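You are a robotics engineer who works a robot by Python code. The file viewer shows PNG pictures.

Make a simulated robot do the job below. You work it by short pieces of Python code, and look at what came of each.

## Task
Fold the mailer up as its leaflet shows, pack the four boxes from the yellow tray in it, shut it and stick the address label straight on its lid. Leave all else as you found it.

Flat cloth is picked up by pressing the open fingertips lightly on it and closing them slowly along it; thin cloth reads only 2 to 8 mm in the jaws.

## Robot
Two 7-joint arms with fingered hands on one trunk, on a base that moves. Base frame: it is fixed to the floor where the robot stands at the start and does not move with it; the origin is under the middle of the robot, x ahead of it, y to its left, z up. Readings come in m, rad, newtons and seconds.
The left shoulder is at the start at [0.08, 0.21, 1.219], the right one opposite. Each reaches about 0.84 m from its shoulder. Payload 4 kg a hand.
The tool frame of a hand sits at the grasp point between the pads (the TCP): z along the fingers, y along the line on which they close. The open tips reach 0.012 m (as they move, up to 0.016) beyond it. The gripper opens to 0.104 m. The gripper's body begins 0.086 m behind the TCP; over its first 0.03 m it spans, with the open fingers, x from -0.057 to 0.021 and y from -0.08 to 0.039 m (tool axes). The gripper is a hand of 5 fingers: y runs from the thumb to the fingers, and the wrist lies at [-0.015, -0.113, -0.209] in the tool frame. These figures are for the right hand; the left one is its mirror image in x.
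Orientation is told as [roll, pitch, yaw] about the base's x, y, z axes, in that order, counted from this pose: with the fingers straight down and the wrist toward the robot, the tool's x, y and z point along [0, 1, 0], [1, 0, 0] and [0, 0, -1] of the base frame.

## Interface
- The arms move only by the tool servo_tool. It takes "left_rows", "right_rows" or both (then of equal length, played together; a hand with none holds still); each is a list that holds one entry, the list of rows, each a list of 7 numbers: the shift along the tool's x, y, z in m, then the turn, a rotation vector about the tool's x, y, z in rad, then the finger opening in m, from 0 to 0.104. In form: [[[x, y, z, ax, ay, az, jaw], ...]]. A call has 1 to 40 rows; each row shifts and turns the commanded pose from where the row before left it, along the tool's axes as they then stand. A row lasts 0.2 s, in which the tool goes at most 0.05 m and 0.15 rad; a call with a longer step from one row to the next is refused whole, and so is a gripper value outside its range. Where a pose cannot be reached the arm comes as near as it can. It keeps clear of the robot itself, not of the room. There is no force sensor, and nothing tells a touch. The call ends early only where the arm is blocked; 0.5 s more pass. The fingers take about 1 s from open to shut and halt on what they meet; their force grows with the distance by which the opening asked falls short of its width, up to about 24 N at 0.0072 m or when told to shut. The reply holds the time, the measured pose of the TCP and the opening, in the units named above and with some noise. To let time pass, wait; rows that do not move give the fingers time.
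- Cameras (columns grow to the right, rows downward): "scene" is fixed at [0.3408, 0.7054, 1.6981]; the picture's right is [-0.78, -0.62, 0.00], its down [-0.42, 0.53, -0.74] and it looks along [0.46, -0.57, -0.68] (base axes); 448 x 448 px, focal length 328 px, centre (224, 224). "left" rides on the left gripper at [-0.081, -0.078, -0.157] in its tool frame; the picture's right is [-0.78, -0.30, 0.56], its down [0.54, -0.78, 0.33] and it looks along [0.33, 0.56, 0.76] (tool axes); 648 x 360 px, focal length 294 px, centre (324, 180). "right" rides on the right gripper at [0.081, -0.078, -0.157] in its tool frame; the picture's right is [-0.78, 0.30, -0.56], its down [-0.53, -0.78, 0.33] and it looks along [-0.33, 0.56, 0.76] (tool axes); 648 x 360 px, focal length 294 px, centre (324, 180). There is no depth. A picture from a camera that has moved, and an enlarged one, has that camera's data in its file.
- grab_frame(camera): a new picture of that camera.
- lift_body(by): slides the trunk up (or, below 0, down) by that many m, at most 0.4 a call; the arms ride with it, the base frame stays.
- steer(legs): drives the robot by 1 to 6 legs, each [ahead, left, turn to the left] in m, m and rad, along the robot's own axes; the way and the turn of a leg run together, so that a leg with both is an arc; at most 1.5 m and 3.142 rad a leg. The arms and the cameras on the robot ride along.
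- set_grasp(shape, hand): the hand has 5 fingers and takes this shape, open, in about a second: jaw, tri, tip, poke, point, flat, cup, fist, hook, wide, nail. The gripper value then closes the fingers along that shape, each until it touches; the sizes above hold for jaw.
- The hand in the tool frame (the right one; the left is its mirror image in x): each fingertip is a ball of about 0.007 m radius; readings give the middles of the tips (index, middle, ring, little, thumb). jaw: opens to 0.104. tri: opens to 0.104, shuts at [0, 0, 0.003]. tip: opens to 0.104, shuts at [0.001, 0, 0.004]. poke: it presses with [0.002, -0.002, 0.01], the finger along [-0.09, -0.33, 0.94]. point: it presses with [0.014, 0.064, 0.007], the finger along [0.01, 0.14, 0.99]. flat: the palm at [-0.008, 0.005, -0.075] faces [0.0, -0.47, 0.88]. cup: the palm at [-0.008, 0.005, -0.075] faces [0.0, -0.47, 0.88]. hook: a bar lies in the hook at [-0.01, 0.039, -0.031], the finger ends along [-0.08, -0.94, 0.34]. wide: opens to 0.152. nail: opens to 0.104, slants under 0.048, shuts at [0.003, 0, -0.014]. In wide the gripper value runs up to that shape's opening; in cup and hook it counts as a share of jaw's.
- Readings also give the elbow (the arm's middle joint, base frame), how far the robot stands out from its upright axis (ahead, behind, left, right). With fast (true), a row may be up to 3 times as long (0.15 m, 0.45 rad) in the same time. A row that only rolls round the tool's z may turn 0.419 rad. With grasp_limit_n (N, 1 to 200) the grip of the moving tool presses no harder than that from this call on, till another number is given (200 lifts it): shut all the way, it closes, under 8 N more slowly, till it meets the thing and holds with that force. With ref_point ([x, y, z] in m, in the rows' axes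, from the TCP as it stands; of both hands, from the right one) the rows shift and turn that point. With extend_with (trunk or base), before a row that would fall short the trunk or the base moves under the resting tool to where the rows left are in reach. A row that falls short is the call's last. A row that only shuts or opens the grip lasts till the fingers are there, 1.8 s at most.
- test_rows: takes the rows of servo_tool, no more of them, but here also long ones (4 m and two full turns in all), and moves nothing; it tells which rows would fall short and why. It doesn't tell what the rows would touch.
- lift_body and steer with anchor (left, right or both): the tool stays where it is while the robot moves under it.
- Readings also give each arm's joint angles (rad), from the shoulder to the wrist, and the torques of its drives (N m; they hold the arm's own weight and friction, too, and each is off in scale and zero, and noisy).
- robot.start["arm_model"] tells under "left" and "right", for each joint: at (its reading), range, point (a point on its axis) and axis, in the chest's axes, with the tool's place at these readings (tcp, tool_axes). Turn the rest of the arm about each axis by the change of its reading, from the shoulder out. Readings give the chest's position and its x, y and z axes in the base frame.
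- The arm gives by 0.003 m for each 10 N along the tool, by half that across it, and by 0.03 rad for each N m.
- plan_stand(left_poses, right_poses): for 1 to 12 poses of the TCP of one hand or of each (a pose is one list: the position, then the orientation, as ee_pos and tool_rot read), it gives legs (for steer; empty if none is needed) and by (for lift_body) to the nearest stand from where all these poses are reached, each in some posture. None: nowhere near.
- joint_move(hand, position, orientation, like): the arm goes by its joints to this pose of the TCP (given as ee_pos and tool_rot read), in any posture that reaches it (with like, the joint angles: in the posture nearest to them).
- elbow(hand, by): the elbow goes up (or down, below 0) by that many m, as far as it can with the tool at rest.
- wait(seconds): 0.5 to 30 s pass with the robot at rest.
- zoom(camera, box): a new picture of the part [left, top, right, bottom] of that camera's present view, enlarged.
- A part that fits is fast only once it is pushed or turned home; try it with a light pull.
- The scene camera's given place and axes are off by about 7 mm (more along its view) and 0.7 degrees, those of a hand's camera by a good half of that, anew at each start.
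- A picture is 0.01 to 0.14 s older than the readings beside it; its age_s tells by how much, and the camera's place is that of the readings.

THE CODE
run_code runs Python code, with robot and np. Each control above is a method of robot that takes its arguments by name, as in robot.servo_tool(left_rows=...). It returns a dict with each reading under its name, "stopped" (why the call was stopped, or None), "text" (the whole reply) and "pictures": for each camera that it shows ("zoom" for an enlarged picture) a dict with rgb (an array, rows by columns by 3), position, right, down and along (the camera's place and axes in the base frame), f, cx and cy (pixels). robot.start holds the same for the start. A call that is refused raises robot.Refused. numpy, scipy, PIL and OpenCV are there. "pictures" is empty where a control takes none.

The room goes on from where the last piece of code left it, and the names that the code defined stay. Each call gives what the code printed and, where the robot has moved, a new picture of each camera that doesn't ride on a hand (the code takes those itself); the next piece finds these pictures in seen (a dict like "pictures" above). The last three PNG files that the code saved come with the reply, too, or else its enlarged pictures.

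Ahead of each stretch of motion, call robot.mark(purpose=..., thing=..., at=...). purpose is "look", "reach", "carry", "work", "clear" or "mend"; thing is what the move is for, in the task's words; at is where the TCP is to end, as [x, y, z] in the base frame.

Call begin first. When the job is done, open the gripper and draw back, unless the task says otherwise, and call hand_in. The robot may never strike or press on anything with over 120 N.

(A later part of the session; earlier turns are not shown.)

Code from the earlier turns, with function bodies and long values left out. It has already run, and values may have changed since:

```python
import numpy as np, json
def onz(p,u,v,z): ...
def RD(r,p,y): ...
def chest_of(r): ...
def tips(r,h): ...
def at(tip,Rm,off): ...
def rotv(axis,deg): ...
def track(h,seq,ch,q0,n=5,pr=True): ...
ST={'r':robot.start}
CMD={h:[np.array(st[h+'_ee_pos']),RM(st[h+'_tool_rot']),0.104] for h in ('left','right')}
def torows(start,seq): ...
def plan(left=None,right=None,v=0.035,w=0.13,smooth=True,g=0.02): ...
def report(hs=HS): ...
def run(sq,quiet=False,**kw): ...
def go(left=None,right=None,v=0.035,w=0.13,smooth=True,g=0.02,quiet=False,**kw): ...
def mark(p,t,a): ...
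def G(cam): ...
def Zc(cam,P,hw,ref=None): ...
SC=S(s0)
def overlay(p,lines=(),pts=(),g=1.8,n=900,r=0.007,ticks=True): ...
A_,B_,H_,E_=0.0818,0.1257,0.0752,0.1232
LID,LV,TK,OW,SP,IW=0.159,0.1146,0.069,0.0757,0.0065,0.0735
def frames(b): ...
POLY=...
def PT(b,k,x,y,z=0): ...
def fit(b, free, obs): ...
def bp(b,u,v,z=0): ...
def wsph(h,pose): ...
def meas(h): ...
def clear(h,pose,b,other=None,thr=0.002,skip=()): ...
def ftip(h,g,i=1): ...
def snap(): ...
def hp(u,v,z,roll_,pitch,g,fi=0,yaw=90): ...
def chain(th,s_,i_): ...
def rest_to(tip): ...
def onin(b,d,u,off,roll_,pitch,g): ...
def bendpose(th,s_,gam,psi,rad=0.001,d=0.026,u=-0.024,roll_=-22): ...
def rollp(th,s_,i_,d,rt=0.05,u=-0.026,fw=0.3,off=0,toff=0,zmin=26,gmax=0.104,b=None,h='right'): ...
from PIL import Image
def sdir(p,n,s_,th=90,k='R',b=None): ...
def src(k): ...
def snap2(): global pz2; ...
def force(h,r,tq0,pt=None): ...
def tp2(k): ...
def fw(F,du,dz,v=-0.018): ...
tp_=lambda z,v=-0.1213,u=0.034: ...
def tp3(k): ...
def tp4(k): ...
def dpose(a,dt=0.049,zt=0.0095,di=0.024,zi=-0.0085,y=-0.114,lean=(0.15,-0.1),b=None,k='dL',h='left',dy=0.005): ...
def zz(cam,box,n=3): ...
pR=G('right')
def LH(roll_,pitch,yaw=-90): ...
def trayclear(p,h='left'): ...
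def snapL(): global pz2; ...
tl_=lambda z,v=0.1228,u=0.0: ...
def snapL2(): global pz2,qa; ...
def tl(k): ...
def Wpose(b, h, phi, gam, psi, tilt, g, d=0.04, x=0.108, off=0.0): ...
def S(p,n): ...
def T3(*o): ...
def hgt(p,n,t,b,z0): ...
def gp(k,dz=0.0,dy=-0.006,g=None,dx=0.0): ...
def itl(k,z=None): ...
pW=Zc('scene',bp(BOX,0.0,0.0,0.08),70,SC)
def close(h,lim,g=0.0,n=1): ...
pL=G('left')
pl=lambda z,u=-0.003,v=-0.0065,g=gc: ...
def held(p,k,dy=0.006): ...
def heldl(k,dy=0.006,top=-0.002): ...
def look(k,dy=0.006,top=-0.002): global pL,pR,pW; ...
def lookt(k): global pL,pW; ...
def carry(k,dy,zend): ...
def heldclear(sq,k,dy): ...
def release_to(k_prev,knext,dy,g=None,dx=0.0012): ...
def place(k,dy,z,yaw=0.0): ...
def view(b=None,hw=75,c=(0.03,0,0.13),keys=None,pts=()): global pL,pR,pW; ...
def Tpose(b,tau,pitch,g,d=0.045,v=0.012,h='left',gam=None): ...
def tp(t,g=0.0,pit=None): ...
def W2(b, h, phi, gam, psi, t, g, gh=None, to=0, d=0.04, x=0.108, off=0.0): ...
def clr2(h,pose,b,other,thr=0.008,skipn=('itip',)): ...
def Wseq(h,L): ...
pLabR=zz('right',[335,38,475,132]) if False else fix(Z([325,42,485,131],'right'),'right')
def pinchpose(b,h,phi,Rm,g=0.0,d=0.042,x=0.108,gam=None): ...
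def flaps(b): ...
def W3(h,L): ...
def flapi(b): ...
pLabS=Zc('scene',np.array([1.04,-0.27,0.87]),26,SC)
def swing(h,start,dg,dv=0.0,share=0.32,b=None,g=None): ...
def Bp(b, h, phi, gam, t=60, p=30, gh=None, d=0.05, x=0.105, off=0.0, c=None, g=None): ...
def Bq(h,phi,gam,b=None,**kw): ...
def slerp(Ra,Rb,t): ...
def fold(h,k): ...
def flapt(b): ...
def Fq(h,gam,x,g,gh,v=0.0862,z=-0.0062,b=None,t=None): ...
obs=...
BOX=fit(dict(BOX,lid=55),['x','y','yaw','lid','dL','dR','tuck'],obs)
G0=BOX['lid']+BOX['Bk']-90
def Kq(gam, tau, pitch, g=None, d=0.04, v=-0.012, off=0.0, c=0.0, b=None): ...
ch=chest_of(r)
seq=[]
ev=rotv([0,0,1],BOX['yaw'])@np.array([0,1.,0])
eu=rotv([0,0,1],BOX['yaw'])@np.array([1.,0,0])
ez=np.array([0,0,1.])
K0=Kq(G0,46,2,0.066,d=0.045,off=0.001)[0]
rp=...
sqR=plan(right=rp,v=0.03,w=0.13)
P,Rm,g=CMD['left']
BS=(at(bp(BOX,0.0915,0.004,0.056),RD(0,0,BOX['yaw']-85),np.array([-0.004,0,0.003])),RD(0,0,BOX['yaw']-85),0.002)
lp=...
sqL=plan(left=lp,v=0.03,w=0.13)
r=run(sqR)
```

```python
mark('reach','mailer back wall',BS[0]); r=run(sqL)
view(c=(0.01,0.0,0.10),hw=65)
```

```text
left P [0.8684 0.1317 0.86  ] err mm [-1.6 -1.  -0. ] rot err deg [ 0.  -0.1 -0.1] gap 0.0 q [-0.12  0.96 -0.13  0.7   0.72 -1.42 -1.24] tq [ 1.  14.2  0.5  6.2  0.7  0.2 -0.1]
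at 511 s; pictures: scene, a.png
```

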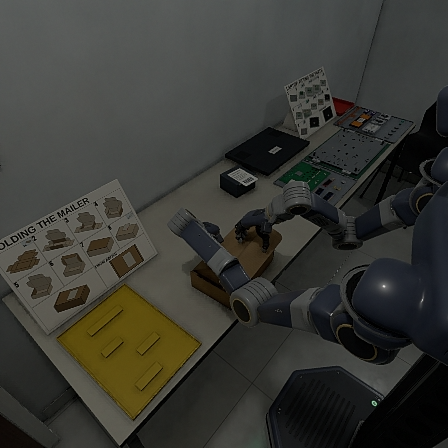

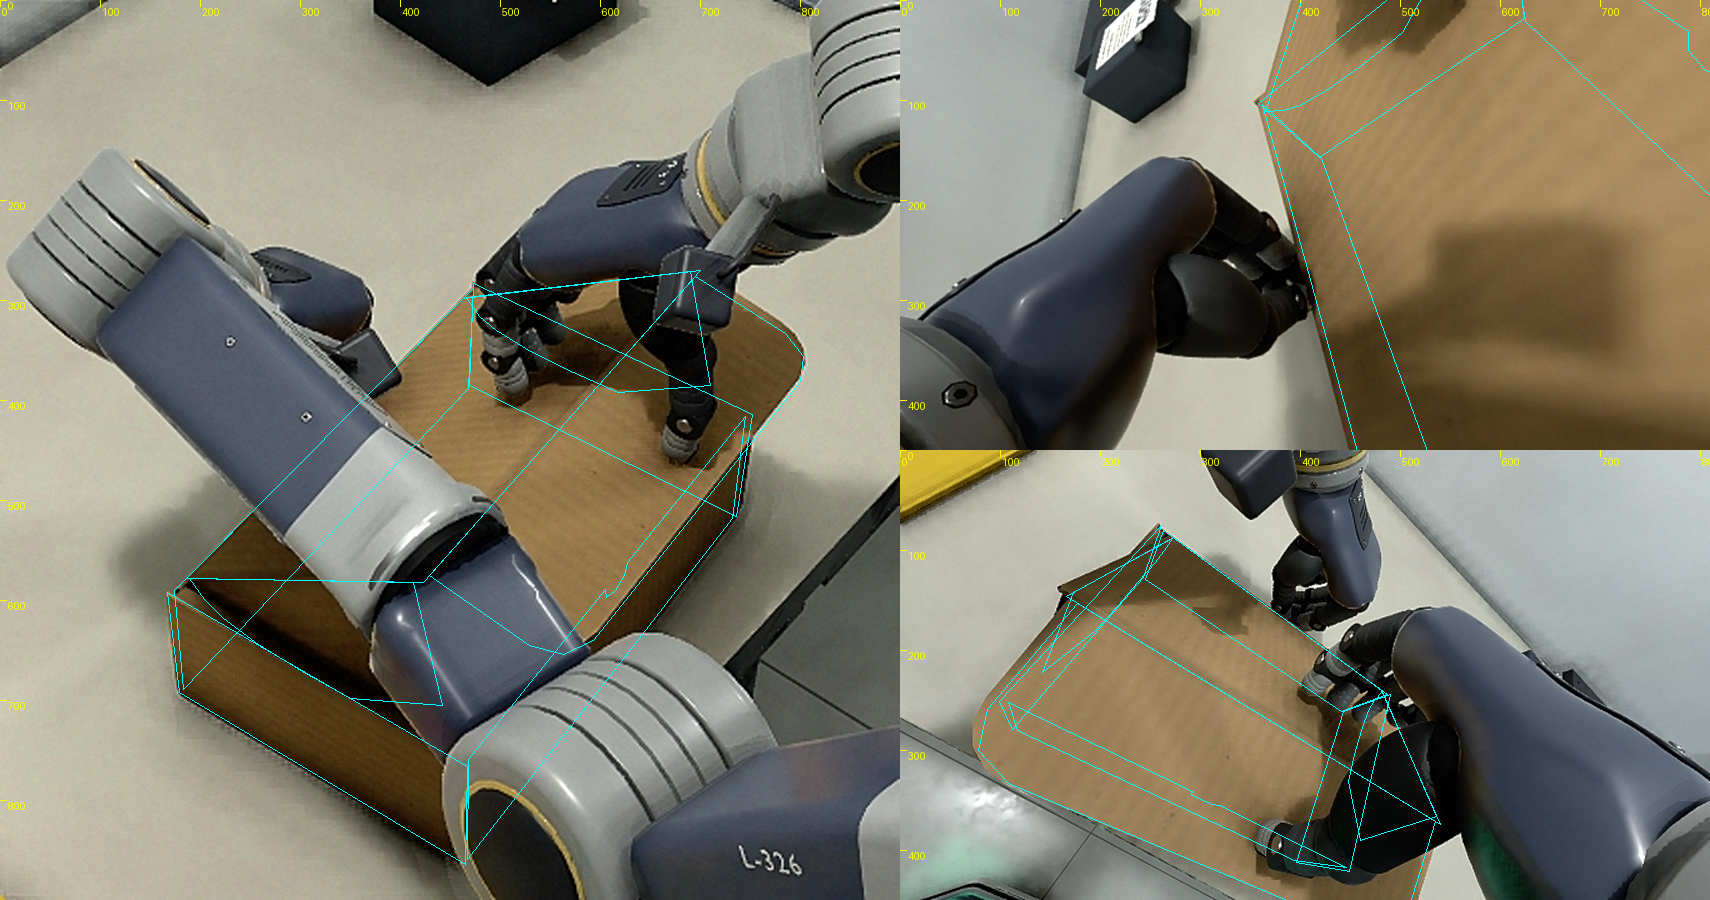

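```python
pLabL=Zc('left',np.array([1.03,-0.27,0.875]),60,pL)
from scipy.optimize import brentq
def Kz(gam,tau,g,d,zf=-0.0085,**kw):
    p=brentq(lambda p:Kq(gam,tau,p,g,d=d,**kw)[2][2]-zf,-50,25); q,bb,fl=Kq(gam,tau,p,g,d=d,**kw); return q,bb,fl,p
L=[(56,58,0.064,0.0435,-0.014),(56,72,0.062,0.0415,-0.011),(56,86,0.059,0.0395,-0.0095),(56,99,0.056,0.038,-0.0088),(56,111,0.054,0.0365,-0.0085)]
path=[]
for w in L:
    q,bb,fl,p=Kz(*w); path.append(q); print(w,round(p,1),fl.round(4),clr2('right',q,bb,meas('left'),thr=0.006,skipn=()))
mark('work','tuck flap',path[-1][0]); r=go(right=path,v=0.008,w=0.07)
def tuckt(b,gam=None):
    t=tips(ST['r'],'right'); b=dict(b)
    if gam is None:
        gam=brentq(lambda a:max((np.linalg.inv(frames(dict(b,lid=a+90-b['Bk']))['lid'])@np.r_[t[i],1])[2] for i in (0,1))+0.0082,20,100)
    b['lid']=gam+90-b['Bk']; c=(np.linalg.inv(frames(b)['lid'])@np.r_[t[4],1])[:3]; rr=np.hypot(c[2],c[0]-LID)
    b['tuck']=float(np.degrees(np.arctan2(c[2],c[0]-LID)+np.arcsin(0.009/rr))); print('gamma',round(gam,1),'tuck',round(b['tuck'],1),'d',rr.round(4),'tip',(np.linalg.inv(frames(b)['base'])@np.r_[PT(b,'tuck',0.069,0),1])[:3].round(4)); return b
report(['left']); view(tuckt(BOX),c=(0.0,0.0,0.09),hw=60)
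```

```text
(56, 58, 0.064, 0.0435, -0.014) -1.8 [ 0.1244 -0.023  -0.014 ] lid:mtip 6, tuck:ttip 0 
(56, 72, 0.062, 0.0415, -0.011) -4.4 [ 0.1188 -0.023  -0.011 ] lid:mtip 3, lid:itip 3, lid:rtip 6, tuck:ttip 0 
(56, 86, 0.059, 0.0395, -0.0095) -6.8 [ 0.1135 -0.023  -0.0095] lid:mtip 1, lid:itip 2, lid:rtip 4, tuck:ttip 0 
(56, 99, 0.056, 0.038, -0.0088) -8.4 [ 0.1083 -0.023  -0.0088] lid:mtip 1, lid:itip 1, lid:rtip 4, tuck:ttip 0 
(56, 111, 0.054, 0.0365, -0.0085) -7.8 [ 0.1016 -0.023  -0.0085] lid:mtip 0, lid:itip 1, lid:rtip 3, tuck:ttip 0 
right P [0.7415 0.1086 0.94  ] err mm [-1.4  0.8  0.6] rot err deg [ 0.   0.1 -0.1] gap 0.0561 q [ 0.14  0.52 -0.91  1.87 -0.1  -1.61  0.73] tq [ 1.2  9.6  1.7  2.6 -0.8  1.6  0. ]
left P [0.8688 0.1317 0.86  ] err mm [-1.2 -1.  -0. ] rot err deg [ 0.1 -0.1  0.1] gap 0.0 q [-0.12  0.96 -0.13  0.69  0.72 -1.41 -1.24] tq [ 0.4 14.5  0.3  5.9  0.9 -0.5 -0. ]
gamma 57.2 tuck 104.0 d 0.0368 tip [-0.0751  0.      0.0961]
at 513 s; pictures: scene, a.png
```

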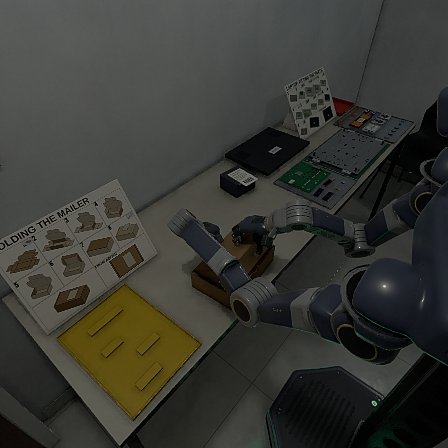

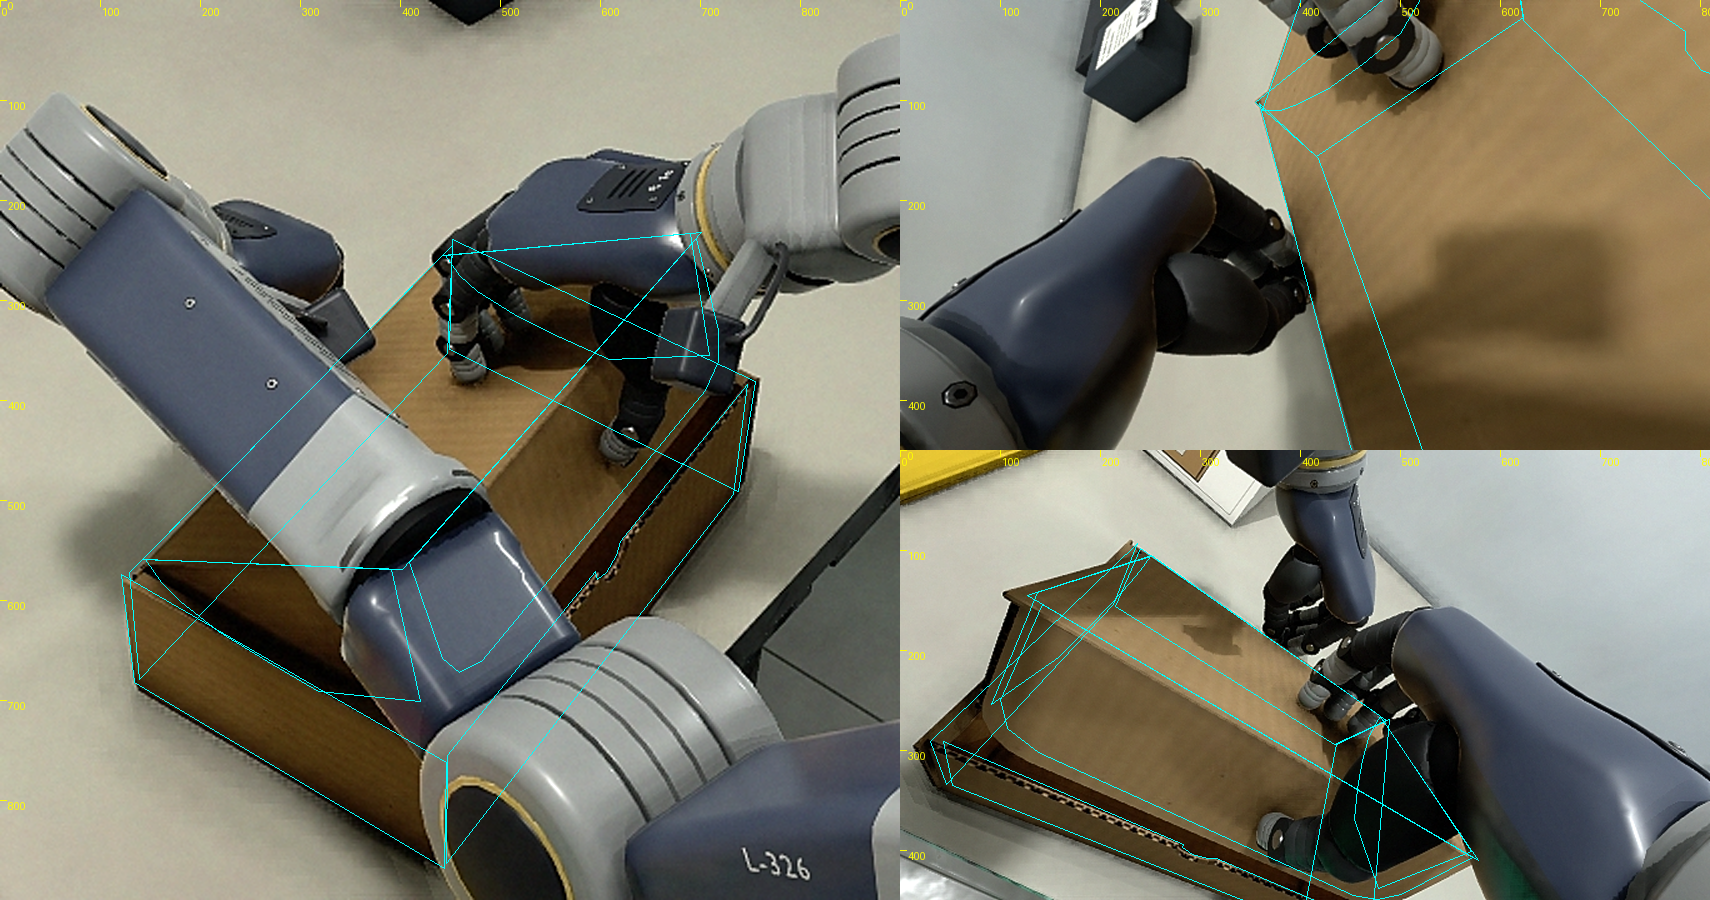

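```python
path=[Kz(*w)[0] for w in [(58,115,0.052,0.036,-0.0082),(62.5,116,0.052,0.0355,-0.0078)]]
mark('work','lid',Kz(72,116,0.052,0.034,-0.007)[0][0]); r=go(right=path,v=0.007,w=0.07)
bb=tuckt(BOX); view(bb,c=(-0.03,0.0,0.09),hw=55,keys=['F','tuck'])
zR=G('right'); Image.fromarray(overlay(zR,[],[],n=1620,g=2.2)).save('b.png')
```

```text
right P [0.7368 0.109  0.9274] err mm [-2.   1.5  2. ] rot err deg [-0.1  0.1  0.3] gap 0.0541 q [ 0.2   0.39 -0.98  1.91 -0.25 -1.47  0.73] tq [ 1.8  7.   1.2  3.2 -0.8  1.6 -0. ]
gamma 63.0 tuck 108.5 d 0.0352 tip [-0.0711  0.      0.079 ]
at 515 s; pictures: scene, a.png, b.png
```

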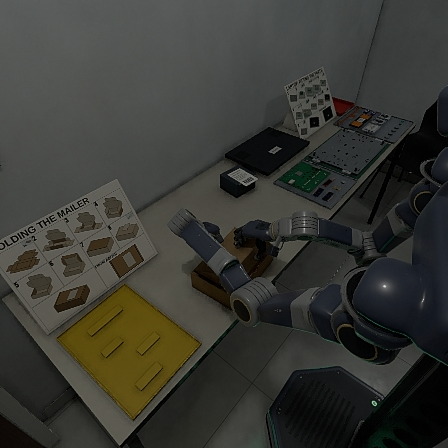

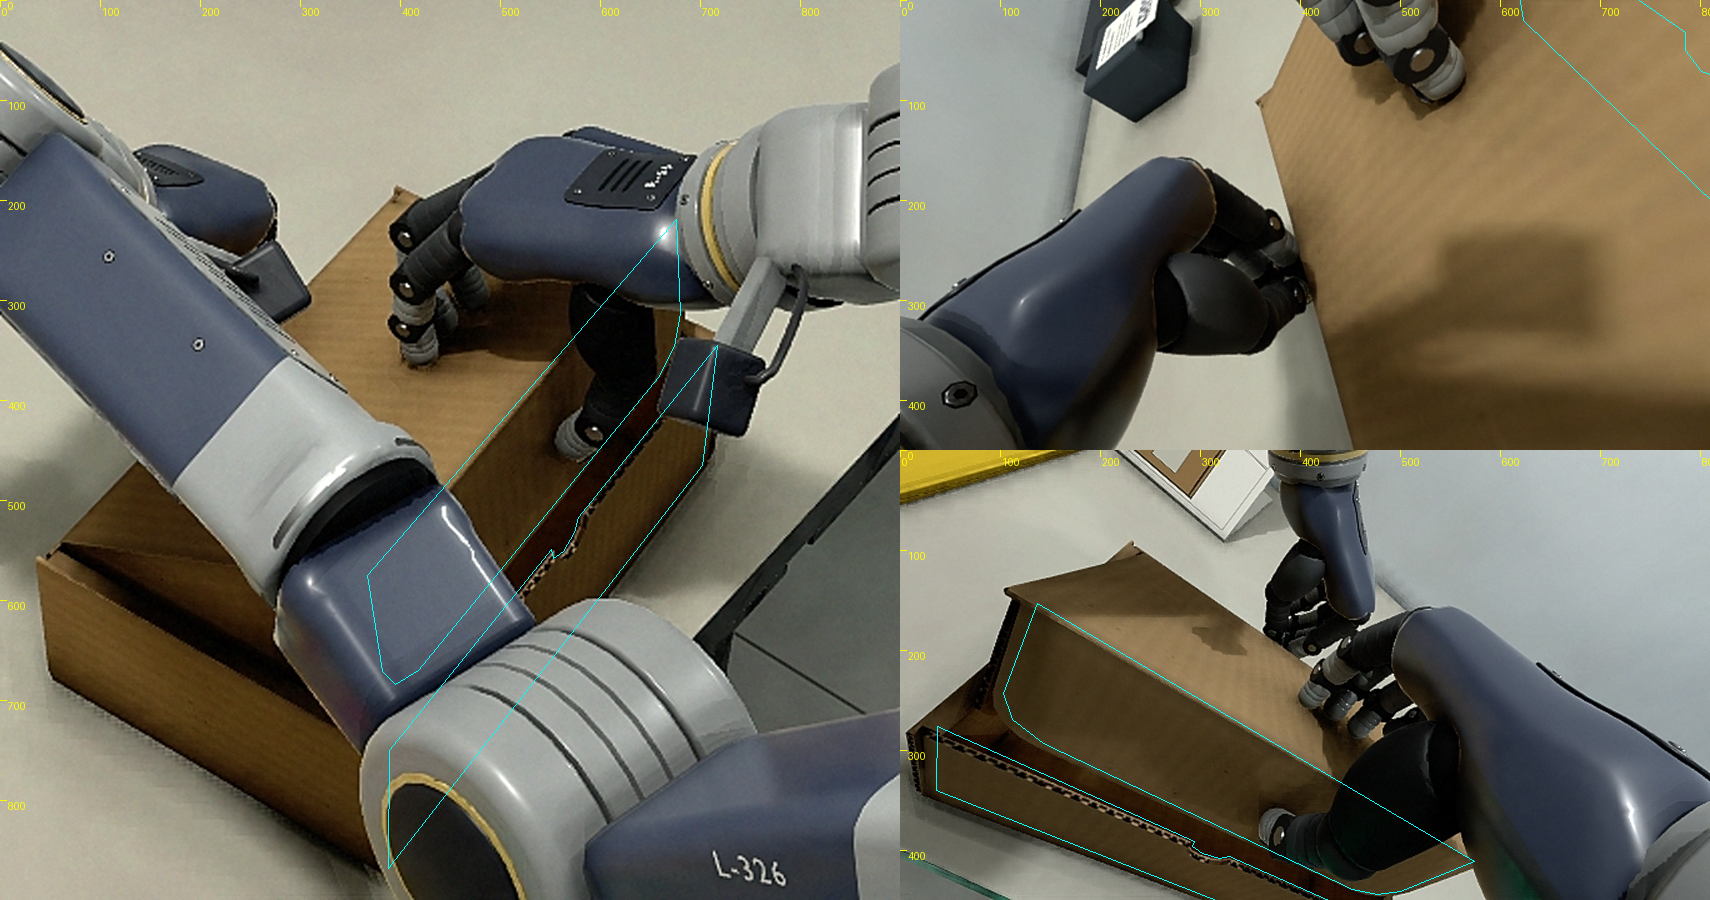

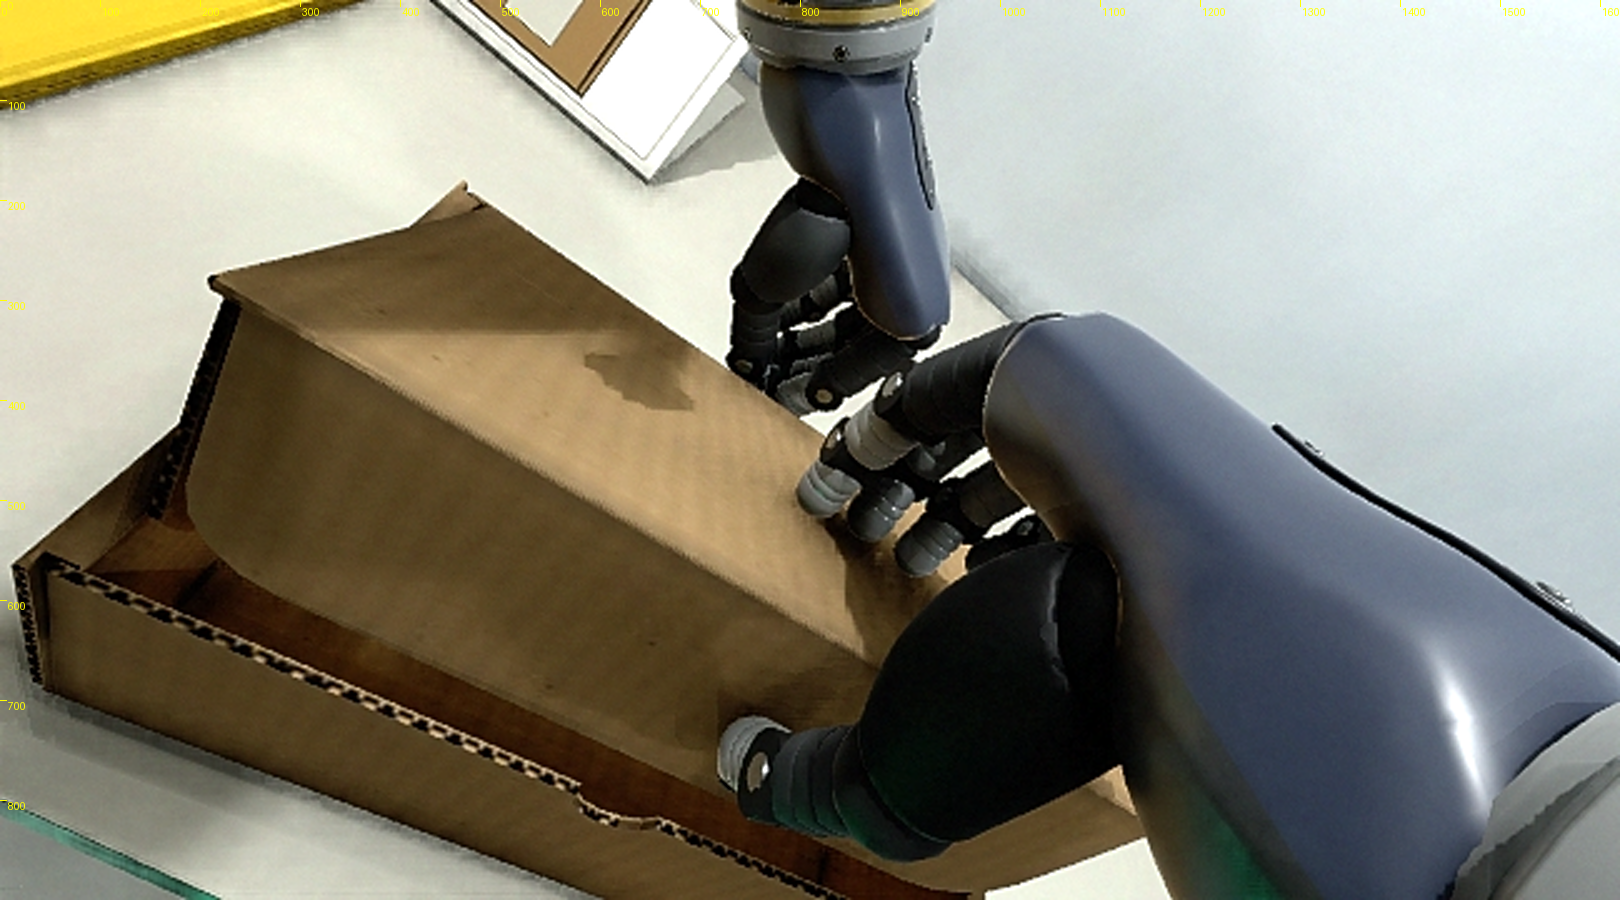

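```python
def Lq(gam,pitch,g,x=0.10,z=-0.007,v=-0.023,b=None):
    b=b or BOX; bb=dict(b,lid=gam+90-b['Bk']); I=PT(bb,'lid',x,v,z); Rm=RD(0,pitch,b['yaw'])
    return (at(I,Rm,ftip('right',g,1)),Rm,g)
o=[Kz(*w) for w in [(67,115,0.052,0.035,-0.0075),(71.5,113,0.052,0.034,-0.007)]]
print([(q[2].round(4),round(q[3],1)) for q in o]); x0=o[-1][2][0]; p0=o[-1][3]
path=[q[0] for q in o]+[Lq(73,p0+4,0.064,x=x0),Lq(74.5,p0+8,0.078,x=x0),Lq(76,p0+11,0.088,x=x0)]
for q,gm,tu in zip(path,(67,71.5,73,74.5,76),(108,106,102,101,100)):
    print((np.linalg.inv(frames(BOX)['base'])@np.r_[q[0]+q[1]@ftip('right',q[2],4),1])[:3].round(4),clr2('right',q,dict(BOX,lid=gm-0.8,tuck=tu),meas('left'),thr=0.008,skipn=()))
r=go(right=path,v=0.007,w=0.06,g=0.008)
report(['left']); bb=tuckt(BOX); view(dict(bb,tuck=101),c=(-0.02,0.0,0.08),hw=55,keys=['F','lid'])
```

```text
[(array([ 0.0999, -0.023 , -0.0075]), -17.2), (array([ 0.1006, -0.023 , -0.007 ]), -20.4)]
[-0.0736 -0.012   0.102 ] lid:mtip -1, lid:itip -0, lid:rtip 2, tuck:ttip -4, tuck:tip_ 5 
[-0.0765 -0.012   0.091 ] F:ttip 7, lid:mtip -1, lid:itip -1, lid:rtip 2, tuck:ttip -4, tuck:tip_ 5 
[-0.0905 -0.012   0.0897] lid:mtip -1, lid:itip -1, lid:rtip 2, tuck:ttip 7 
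[-0.1064 -0.012   0.0897] lid:mtip -1, lid:itip -1, lid:rtip 2 
[-0.118  -0.012   0.0904] lid:mtip -1, lid:itip -1, lid:rtip 2 
right P [0.7115 0.1052 0.9064] err mm [ 1.7 -0.4  3.4] rot err deg [ 0.1 -1.1  0.2] gap 0.0906 q [ 0.23  0.29 -1.01  1.95 -0.3  -1.47  0.7 ] tq [ 0.5  4.1  0.2  2.7  0.  -0.  -0. ]
left P [0.8685 0.1317 0.86  ] err mm [-1.5 -1.  -0. ] rot err deg [-0.  -0.2 -0.1] gap 0.0 q [-0.12  0.96 -0.13  0.69  0.72 -1.42 -1.24] tq [ 0.9 14.   0.2  6.4  0.7 -0.2 -0. ]
gamma 72.9 tuck 60.2 d 0.0529 tip [-0.1216  0.      0.0747]
at 517 s; pictures: scene, a.png
```

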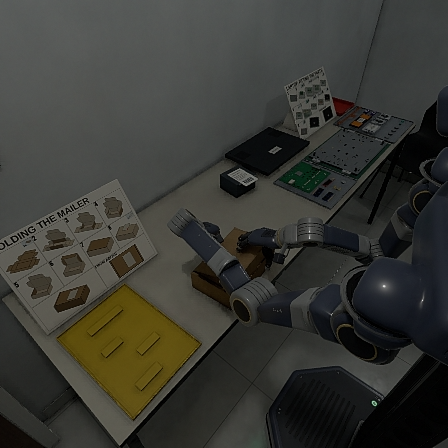

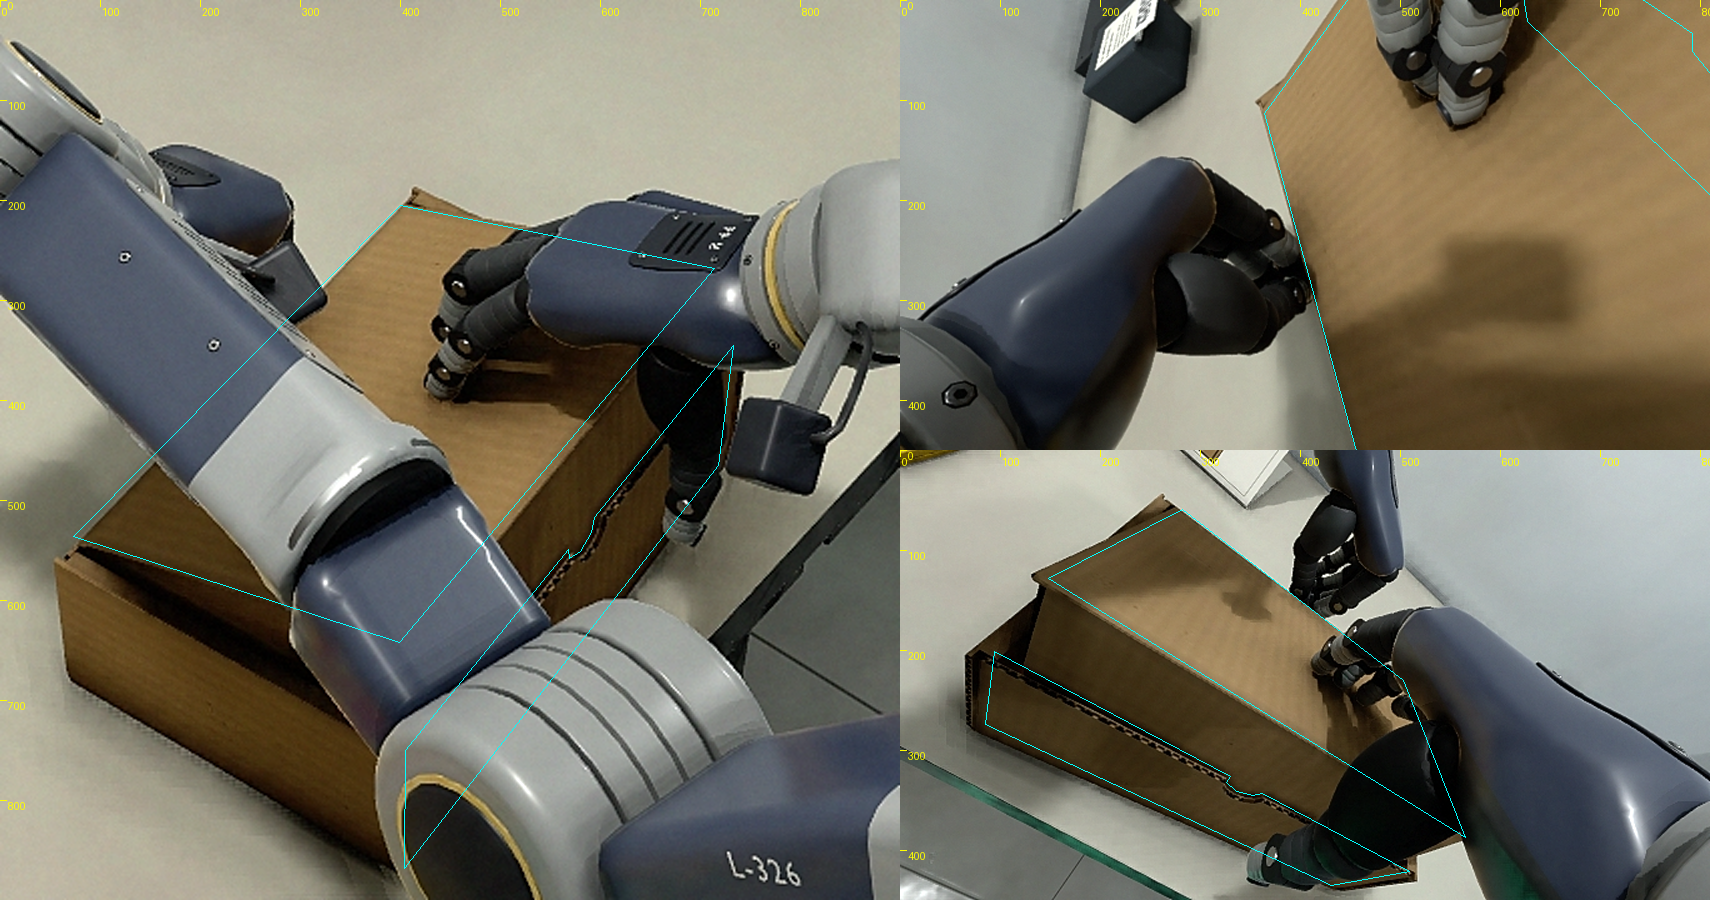

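```python
pp=p0+11
path=[Lq(a,pp+(a-76)*0.25,0.088,x=x0) for a in (81,86,90,93)]
print(clr2('right',path[-1],dict(BOX,lid=89.2,tuck=90),meas('left'),thr=0.008,skipn=()))
mark('work','lid',path[-1][0]); r=go(right=path,v=0.007,w=0.06)
print(r['right_fingertips'])
report(['left']); bb=tuckt(BOX); view(dict(bb,tuck=90),c=(-0.01,0.0,0.06),hw=55,keys=['F','lid'])
```

```text
lid:mtip -6, lid:itip -6, lid:rtip -2 
right P [0.7054 0.1053 0.8808] err mm [0.7 0.1 3.4] rot err deg [-0.2 -1.1  0.3] gap 0.0875 q [ 0.25  0.29 -1.03  1.89 -0.25 -1.47  0.7 ] tq [-0.   3.8  0.3  2.3  0.1 -0.1  0. ]
[[0.006, 0.0513, 0.0044], [-0.0103, 0.0502, 0.0034], [-0.0281, 0.0514, 0.0], [-0.0422, 0.0481, -0.0144], [0.0008, -0.0524, 0.0031]]
left P [0.869  0.1322 0.8609] err mm [-1.  -0.5  0.9] rot err deg [-0.  -0.2 -0.2] gap 0.0 q [-0.12  0.96 -0.13  0.69  0.72 -1.42 -1.24] tq [ 1.1 15.4  0.5  5.9  0.6  0.3 -0.1]
gamma 91.4 tuck 10.6 d 0.0441 tip [-0.1457  0.      0.0569]
at 519 s; pictures: scene, a.png
```

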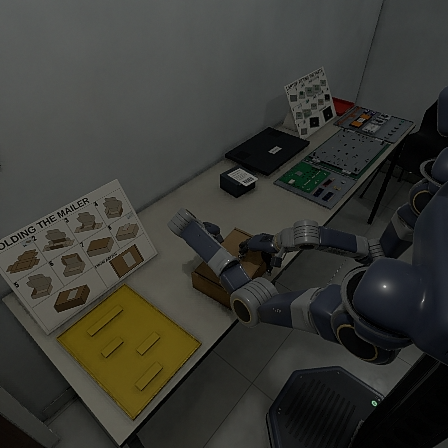

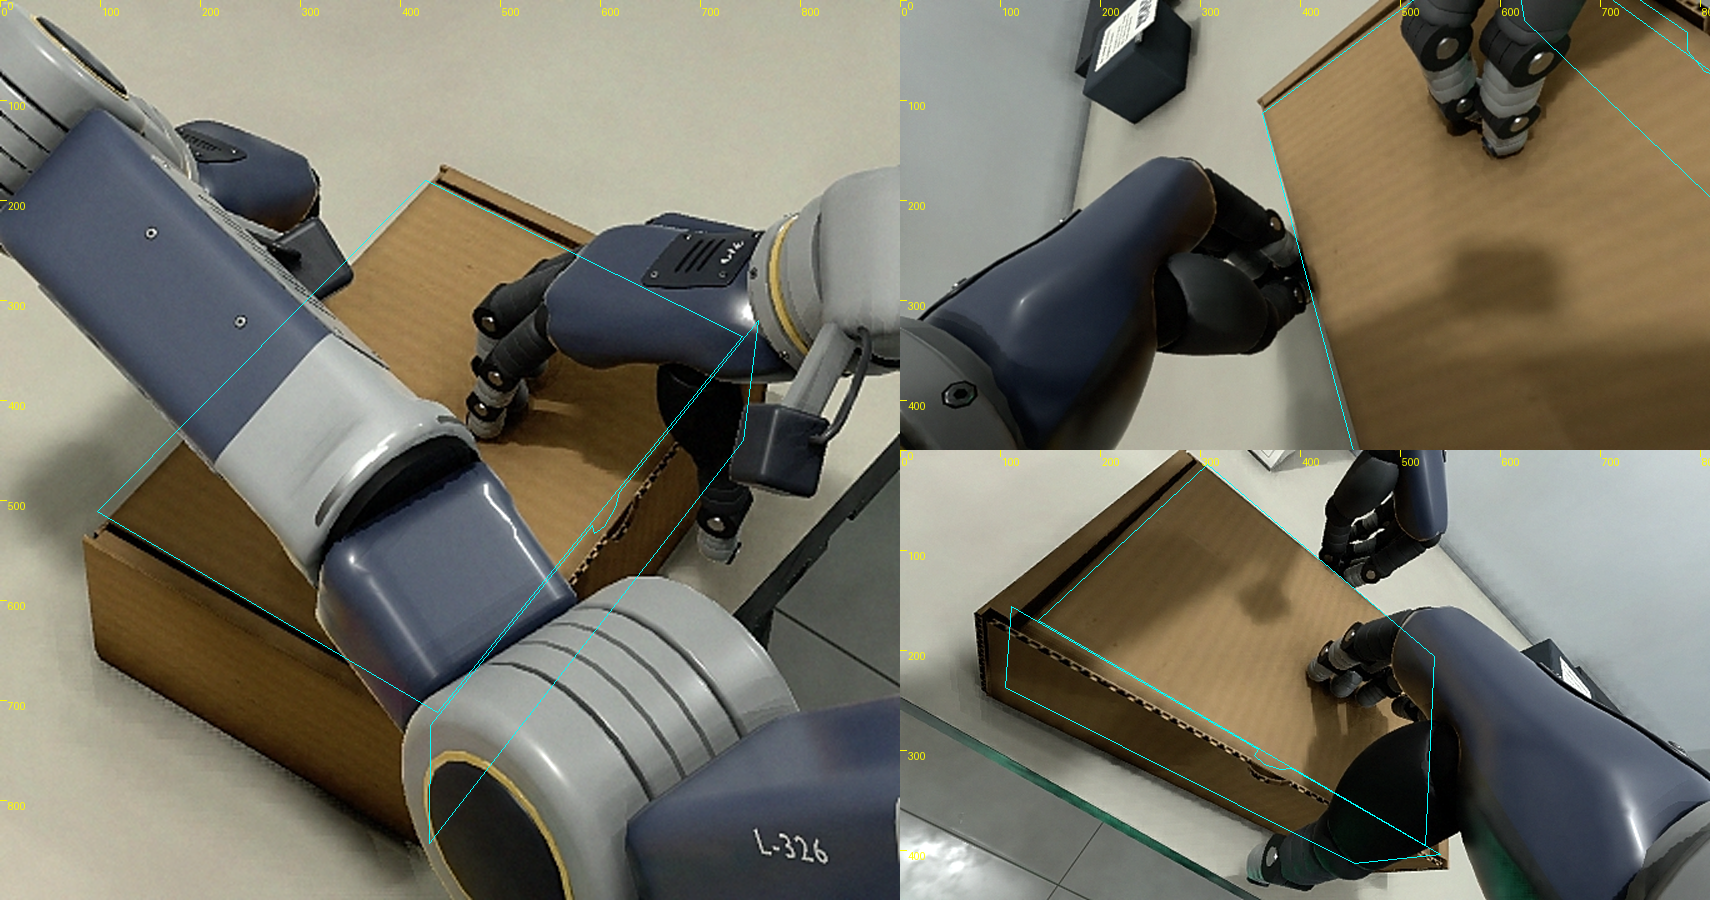

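```python
z1=Zc('right',bp(BOX,-0.08,0.10,0.07),70,pR); z2=Zc('scene',bp(BOX,0.05,0.12,0.07),18,SC)
Image.fromarray(np.hstack([overlay(z1,[],[],n=1134,g=2.6),overlay(z2,[],[],n=630,g=3.5)])).save('a.png')
Image.fromarray(overlay(pLabL,[],[],n=1296,g=1.3)).save('b.png')
print(pLabL['position'],pLabR['position'],pLabS['position'])
for z in (0.865,0.87,0.875,0.88):
    A=np.array([onz(pLabS,u*S(pLabS,1000),v*S(pLabS,1000),z) for u,v in ((257,457),(495,331),(854,539),(617,678))])
    B=np.array([onz(pLabR,u*S(pLabR,1620),v*S(pLabR,1620),z) for u,v in ((462,221),(905,127),(1319,645),(835,777))])
    print(z,A.mean(0).round(4),B.mean(0).round(4),[np.linalg.norm(A[i]-A[i-1]).round(4) for i in range(4)],[np.linalg.norm(B[i]-B[i-1]).round(4) for i in range(4)])
```

```text
[0.774  0.1979 1.0187] [0.8082 0.017  1.1631] [0.3481 0.7038 1.6898]
0.865 [ 1.0412 -0.2887  0.865 ] [ 1.0412 -0.2845  0.865 ] [np.float64(0.1173), np.float64(0.0777), np.float64(0.1166), np.float64(0.0778)] [np.float64(0.1199), np.float64(0.0799), np.float64(0.1196), np.float64(0.08)]
0.87 [ 1.037  -0.2826  0.87  ] [ 1.0373 -0.2794  0.87  ] [np.float64(0.1165), np.float64(0.0772), np.float64(0.1159), np.float64(0.0773)] [np.float64(0.1179), np.float64(0.0785), np.float64(0.1176), np.float64(0.0786)]
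0.875 [ 1.0328 -0.2766  0.875 ] [ 1.0334 -0.2744  0.875 ] [np.float64(0.1158), np.float64(0.0767), np.float64(0.1152), np.float64(0.0768)] [np.float64(0.1158), np.float64(0.0772), np.float64(0.1156), np.float64(0.0773)]
0.88 [ 1.0286 -0.2706  0.88  ] [ 1.0295 -0.2693  0.88  ] [np.float64(0.1151), np.float64(0.0763), np.float64(0.1145), np.float64(0.0763)] [np.float64(0.1138), np.float64(0.0758), np.float64(0.1136), np.float64(0.0759)]
at 519 s; pictures: a.png, b.png
```

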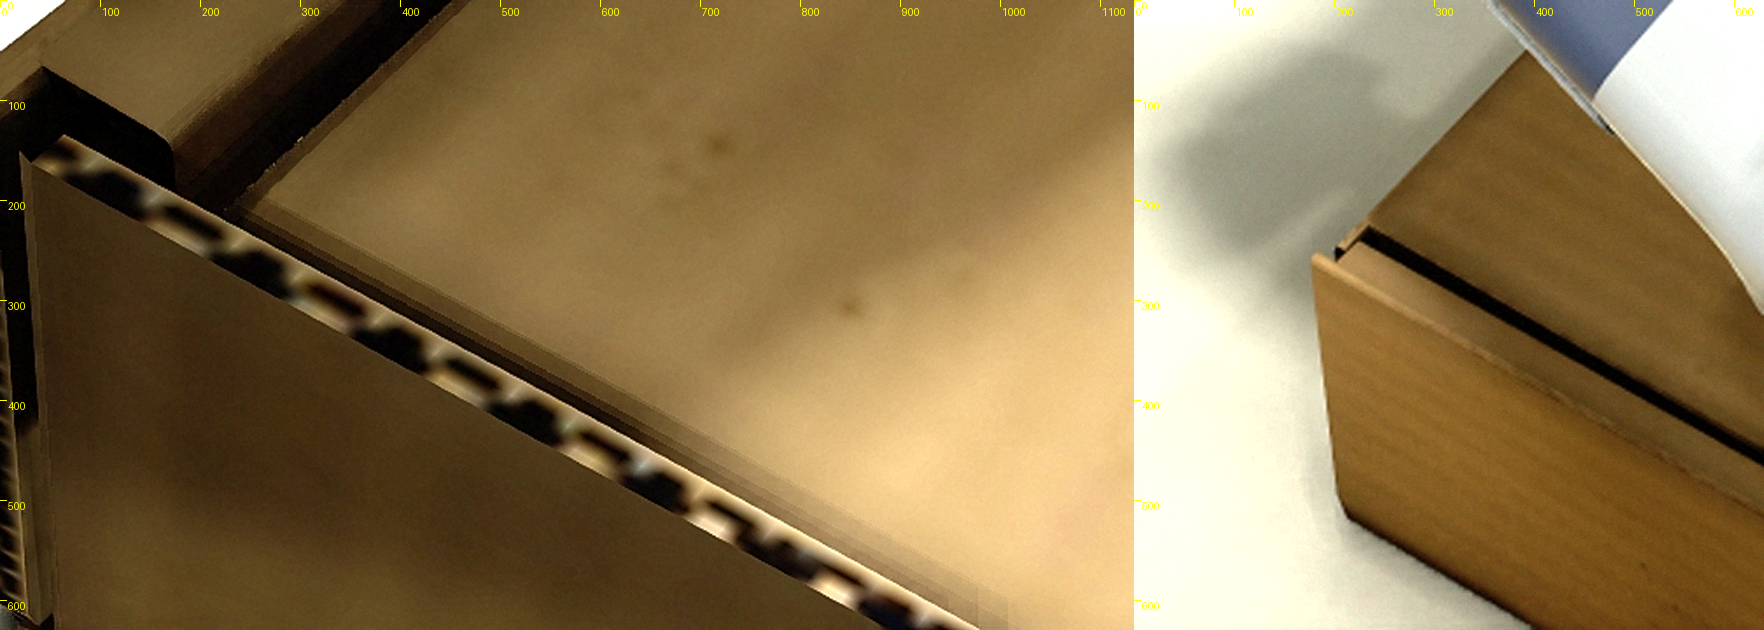

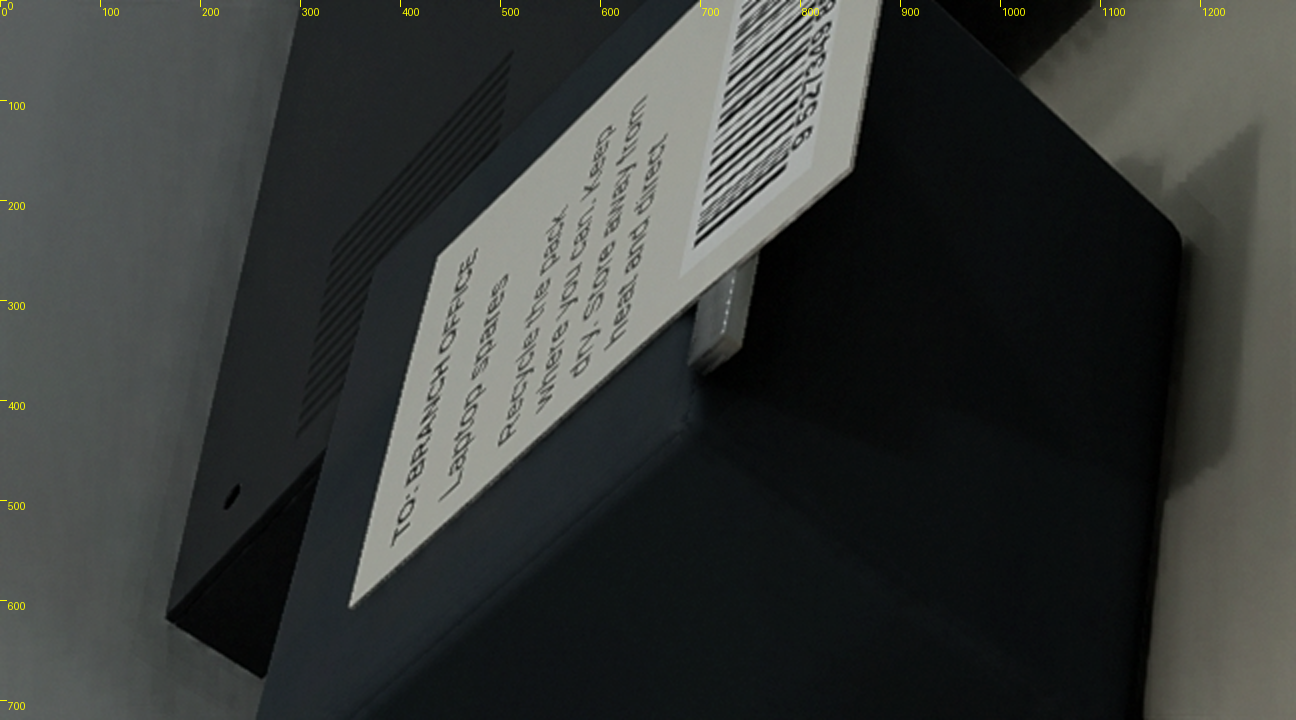

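```python
for a,b_,c in (((257,457),(462,221),(350,607)),((495,331),(905,127),(438,256)),((617,678),(835,777),(853,170)),((500,657),(668,681),(735,350))):
    T3((pLabR,1620,*b_),(pLabL,1296,*c)); T3((pLabS,1000,*a),(pLabR,1620,*b_),(pLabL,1296,*c))
z=0.877
LAB=np.array([onz(pLabR,u*S(pLabR,1620),v*S(pLabR,1620),z) for u,v in ((462,221),(905,127),(1319,645),(835,777))]); print(LAB.round(4))
ax=(LAB[0]+LAB[1]-LAB[2]-LAB[3])/2; ay=(LAB[0]+LAB[3]-LAB[1]-LAB[2])/2; print(np.degrees(np.arctan2(ax[1],ax[0])),np.degrees(np.arctan2(-ay[0],ay[1])),np.linalg.norm(ax),np.linalg.norm(ay))
bar=np.array([onz(pLabR,u*S(pLabR,1620),v*S(pLabR,1620),z-0.001) for u,v in ((645,626),(668,667),(1290,508),(1265,473))]); ex=ax/np.linalg.norm(ax); print((bar-(LAB[2]+LAB[3])/2)@ex)
```

```text
[ 1.0902 -0.2394  0.881 ] [0.0002, 0.0002]
[ 1.0901 -0.2397  0.8811] [0.0007, 0.0003, 0.0005]
[ 1.0795 -0.314   0.8811] [0.0002, 0.0002]
[ 1.0795 -0.315   0.8809] [0.0011, 0.0005, 0.0007]
[ 0.979  -0.2237  0.8794] [0.0001, 0.0001]
[ 0.9787 -0.2244  0.8791] [0.0011, 0.0005, 0.0007]
[ 1.0045 -0.2154  0.8775] [0.0007, 0.0007]
[ 1.0043 -0.2161  0.8774] [0.0012, 0.0005, 0.0012]
[[ 1.094  -0.243   0.877 ]
 [ 1.0832 -0.3189  0.877 ]
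 [ 0.9697 -0.3018  0.877 ]
 [ 0.9803 -0.2258  0.877 ]]
-8.600110054005812 -8.030332615458626 0.1149123306531466 0.07669227604440197
[0.0324 0.0247 0.0255 0.0328]
at 519 s; pictures: none, as the robot has not moved
```

```python
LZ=0.8795; LYAW=-8.3; LF=np.array([0.9732,-0.2611,LZ])
def Gq(s,p=58,g=0.026,dz=0.0,dv=0.004):
    # pinch middle s from the label's free edge
    Rz=rotv([0,0,1],LYAW); Rm=RD(0,-p,LYAW)
    return (at(LF+Rz@np.array([s,dv,dz]),Rm,np.array([0,-0.0005,0.0035])),Rm,g)
H0=Gq(-0.025,dz=0.004)
P,Rm,g=CMD['right']
rp=[(P+[0,0,0.03],Rm,0.084),(np.array([0.74,0.04,0.945]),slerp(Rm,H0[1],0.2),0.07),(np.array([0.84,-0.14,0.94]),slerp(Rm,H0[1],0.7),0.04),(H0[0]+[-0.025,0.012,0.012],H0[1],0.028),H0]
sq=plan(right=rp,v=0.04,w=0.13); bS=dict(BOX,lid=89.2,tuck=90)
for i,q in enumerate(sq['right']): print(i,clr2('right',q,bS,meas('left'),thr=0.012,skipn=()))
print(robot.test_rows(right_rows=[torows(CMD['right'],sq['right'])])['text'][:400])
r=ST['r']; track('right',[(str(i),q[0],q[1]) for i,q in enumerate(rp+[Gq(0.014)])],chest_of(r),np.array(r['right_joint angles']))
print([(n,c.round(3),r_) for n,c,r_ in wsph('right',Gq(0.014,g=0.02)) if n in ('ttip','tip_','tbase','wrist','fl2','cam','itip','mtip','rtip','ltip')])
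Image.new('RGB',(8,8)).save('a.png')
```

```text
0  
1  
2  
3  
4  
5  
6  
7  
8  
9  
10  
11  
12  
13  
14  
every row is in reach
right fingertips at the last pose, as now bent (base frame): [[0.977, -0.251, 0.928], [0.974, -0.268, 0.927], [0.969, -0.284, 0.93], [0.953, -0.296, 0.935], [0.922, -0.249, 0.841]]
0 0.000 m0.42(j6) [ 0.203   0.3799 -0.9874  1.9246 -0.1719 -1.5827  0.7202] [ 0.4344 -0.1234  0.9358  0.5742  0.0815  1.1056]
1 0.000 m0.45(j6) [ 0.42    0.2847 -0.9724  2.0424 -0.2459 -1.4169  0.531 ] [ 0.3991 -0.1316  0.9274  0.5745  0.0234  1.116 ]
2 0.000 m0.52(j4) [ 0.8706  0.0767 -0.7386  1.7907  0.1313 -0.4669 -0.0967] [ 0.3339 -0.1013  0.9182  0.6151 -0.1347  1.0192]
3 0.000 m0.82(j1) [ 1.0049  0.4304 -0.9922  1.1554  0.4623  0.2471 -0.0993] [ 0.3862 -0.1927  0.9413  0.6841 -0.2216  0.9124]
4 0.000 m0.89(j1) [ 0.8904  0.5266 -0.9517  0.9846  0.5091  0.3256 -0.0721] [ 0.4144 -0.2062  0.9533  0.7091 -0.2337  0.9004]
5 0.000 m0.72(j4) [ 0.7213  0.6564 -0.8923  0.7593  0.5726  0.4039 -0.0463] [ 0.4582 -0.2127  0.9732  0.7477 -0.2393  0.8964]
[('itip', array([ 0.998, -0.255,  0.894]), 0.0072), ('mtip', array([ 0.996, -0.271,  0.894]), 0.0072), ('rtip', array([ 0.99 , -0.287,  0.896]), 0.0072), ('ltip', array([ 0.976, -0.301,  0.903]), 0.0072), ('tbase', array([ 0.88 , -0.243,  0.895]), 0.021), ('tip_', array([ 0.955, -0.254,  0.867]), 0.011), ('ttip', array([ 0.978, -0.258,  0.864]), 0.008), ('fl2', array([ 0.791, -0.246,  0.9  ]), 0.04), ('wrist', array([ 0.748, -0.239,  0.897]), 0.052), ('cam', array([ 0.815, -0.148,  0.898]), 0.022)]
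at 519 s; pictures: scene, a.png
```

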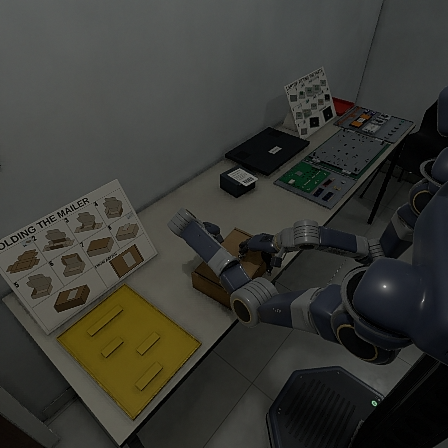

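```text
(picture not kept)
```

```python
mark('reach','address label',Gq(0.014)[0]); r=run(sq)
def labl(c,yaw,z=None,L=0.1143,W=0.0762,pitch=0):
    Rz=rotv([0,0,1],yaw)@rotv([0,1,0],pitch); return [[np.array(c)+Rz@np.array([a,b_*W/2,0]) for a,b_ in ((0,1),(L,1),(L,-1),(0,-1),(0,1))]]
pR=G('right'); pL=G('left'); pW=Zc('scene',bp(BOX,0,0,0.06),55,SC); pS=Zc('scene',LF,30,SC)
Image.fromarray(np.hstack([overlay(pS,labl(LF,LYAW),[],n=630,g=1.6),overlay(pR,labl(LF,LYAW),[],n=1134,g=1.3)])).save('a.png')
Image.fromarray(np.hstack([overlay(pW,[],[],n=630,g=2.6),overlay(pL,[],[],n=1134,g=1.6)])).save('b.png')
```

```text
right P [ 0.947  -0.2534  0.886 ] err mm [ 0.6 -0.3  0.2] rot err deg [ 0.1 -0.2  0.4] gap 0.0255 q [ 0.95  0.56 -1.08  1.    0.68  0.35 -0.17] tq [ 0.3 10.4  1.6  4.7  0.   1.7 -0. ]
at 523 s; pictures: scene, a.png, b.png
```

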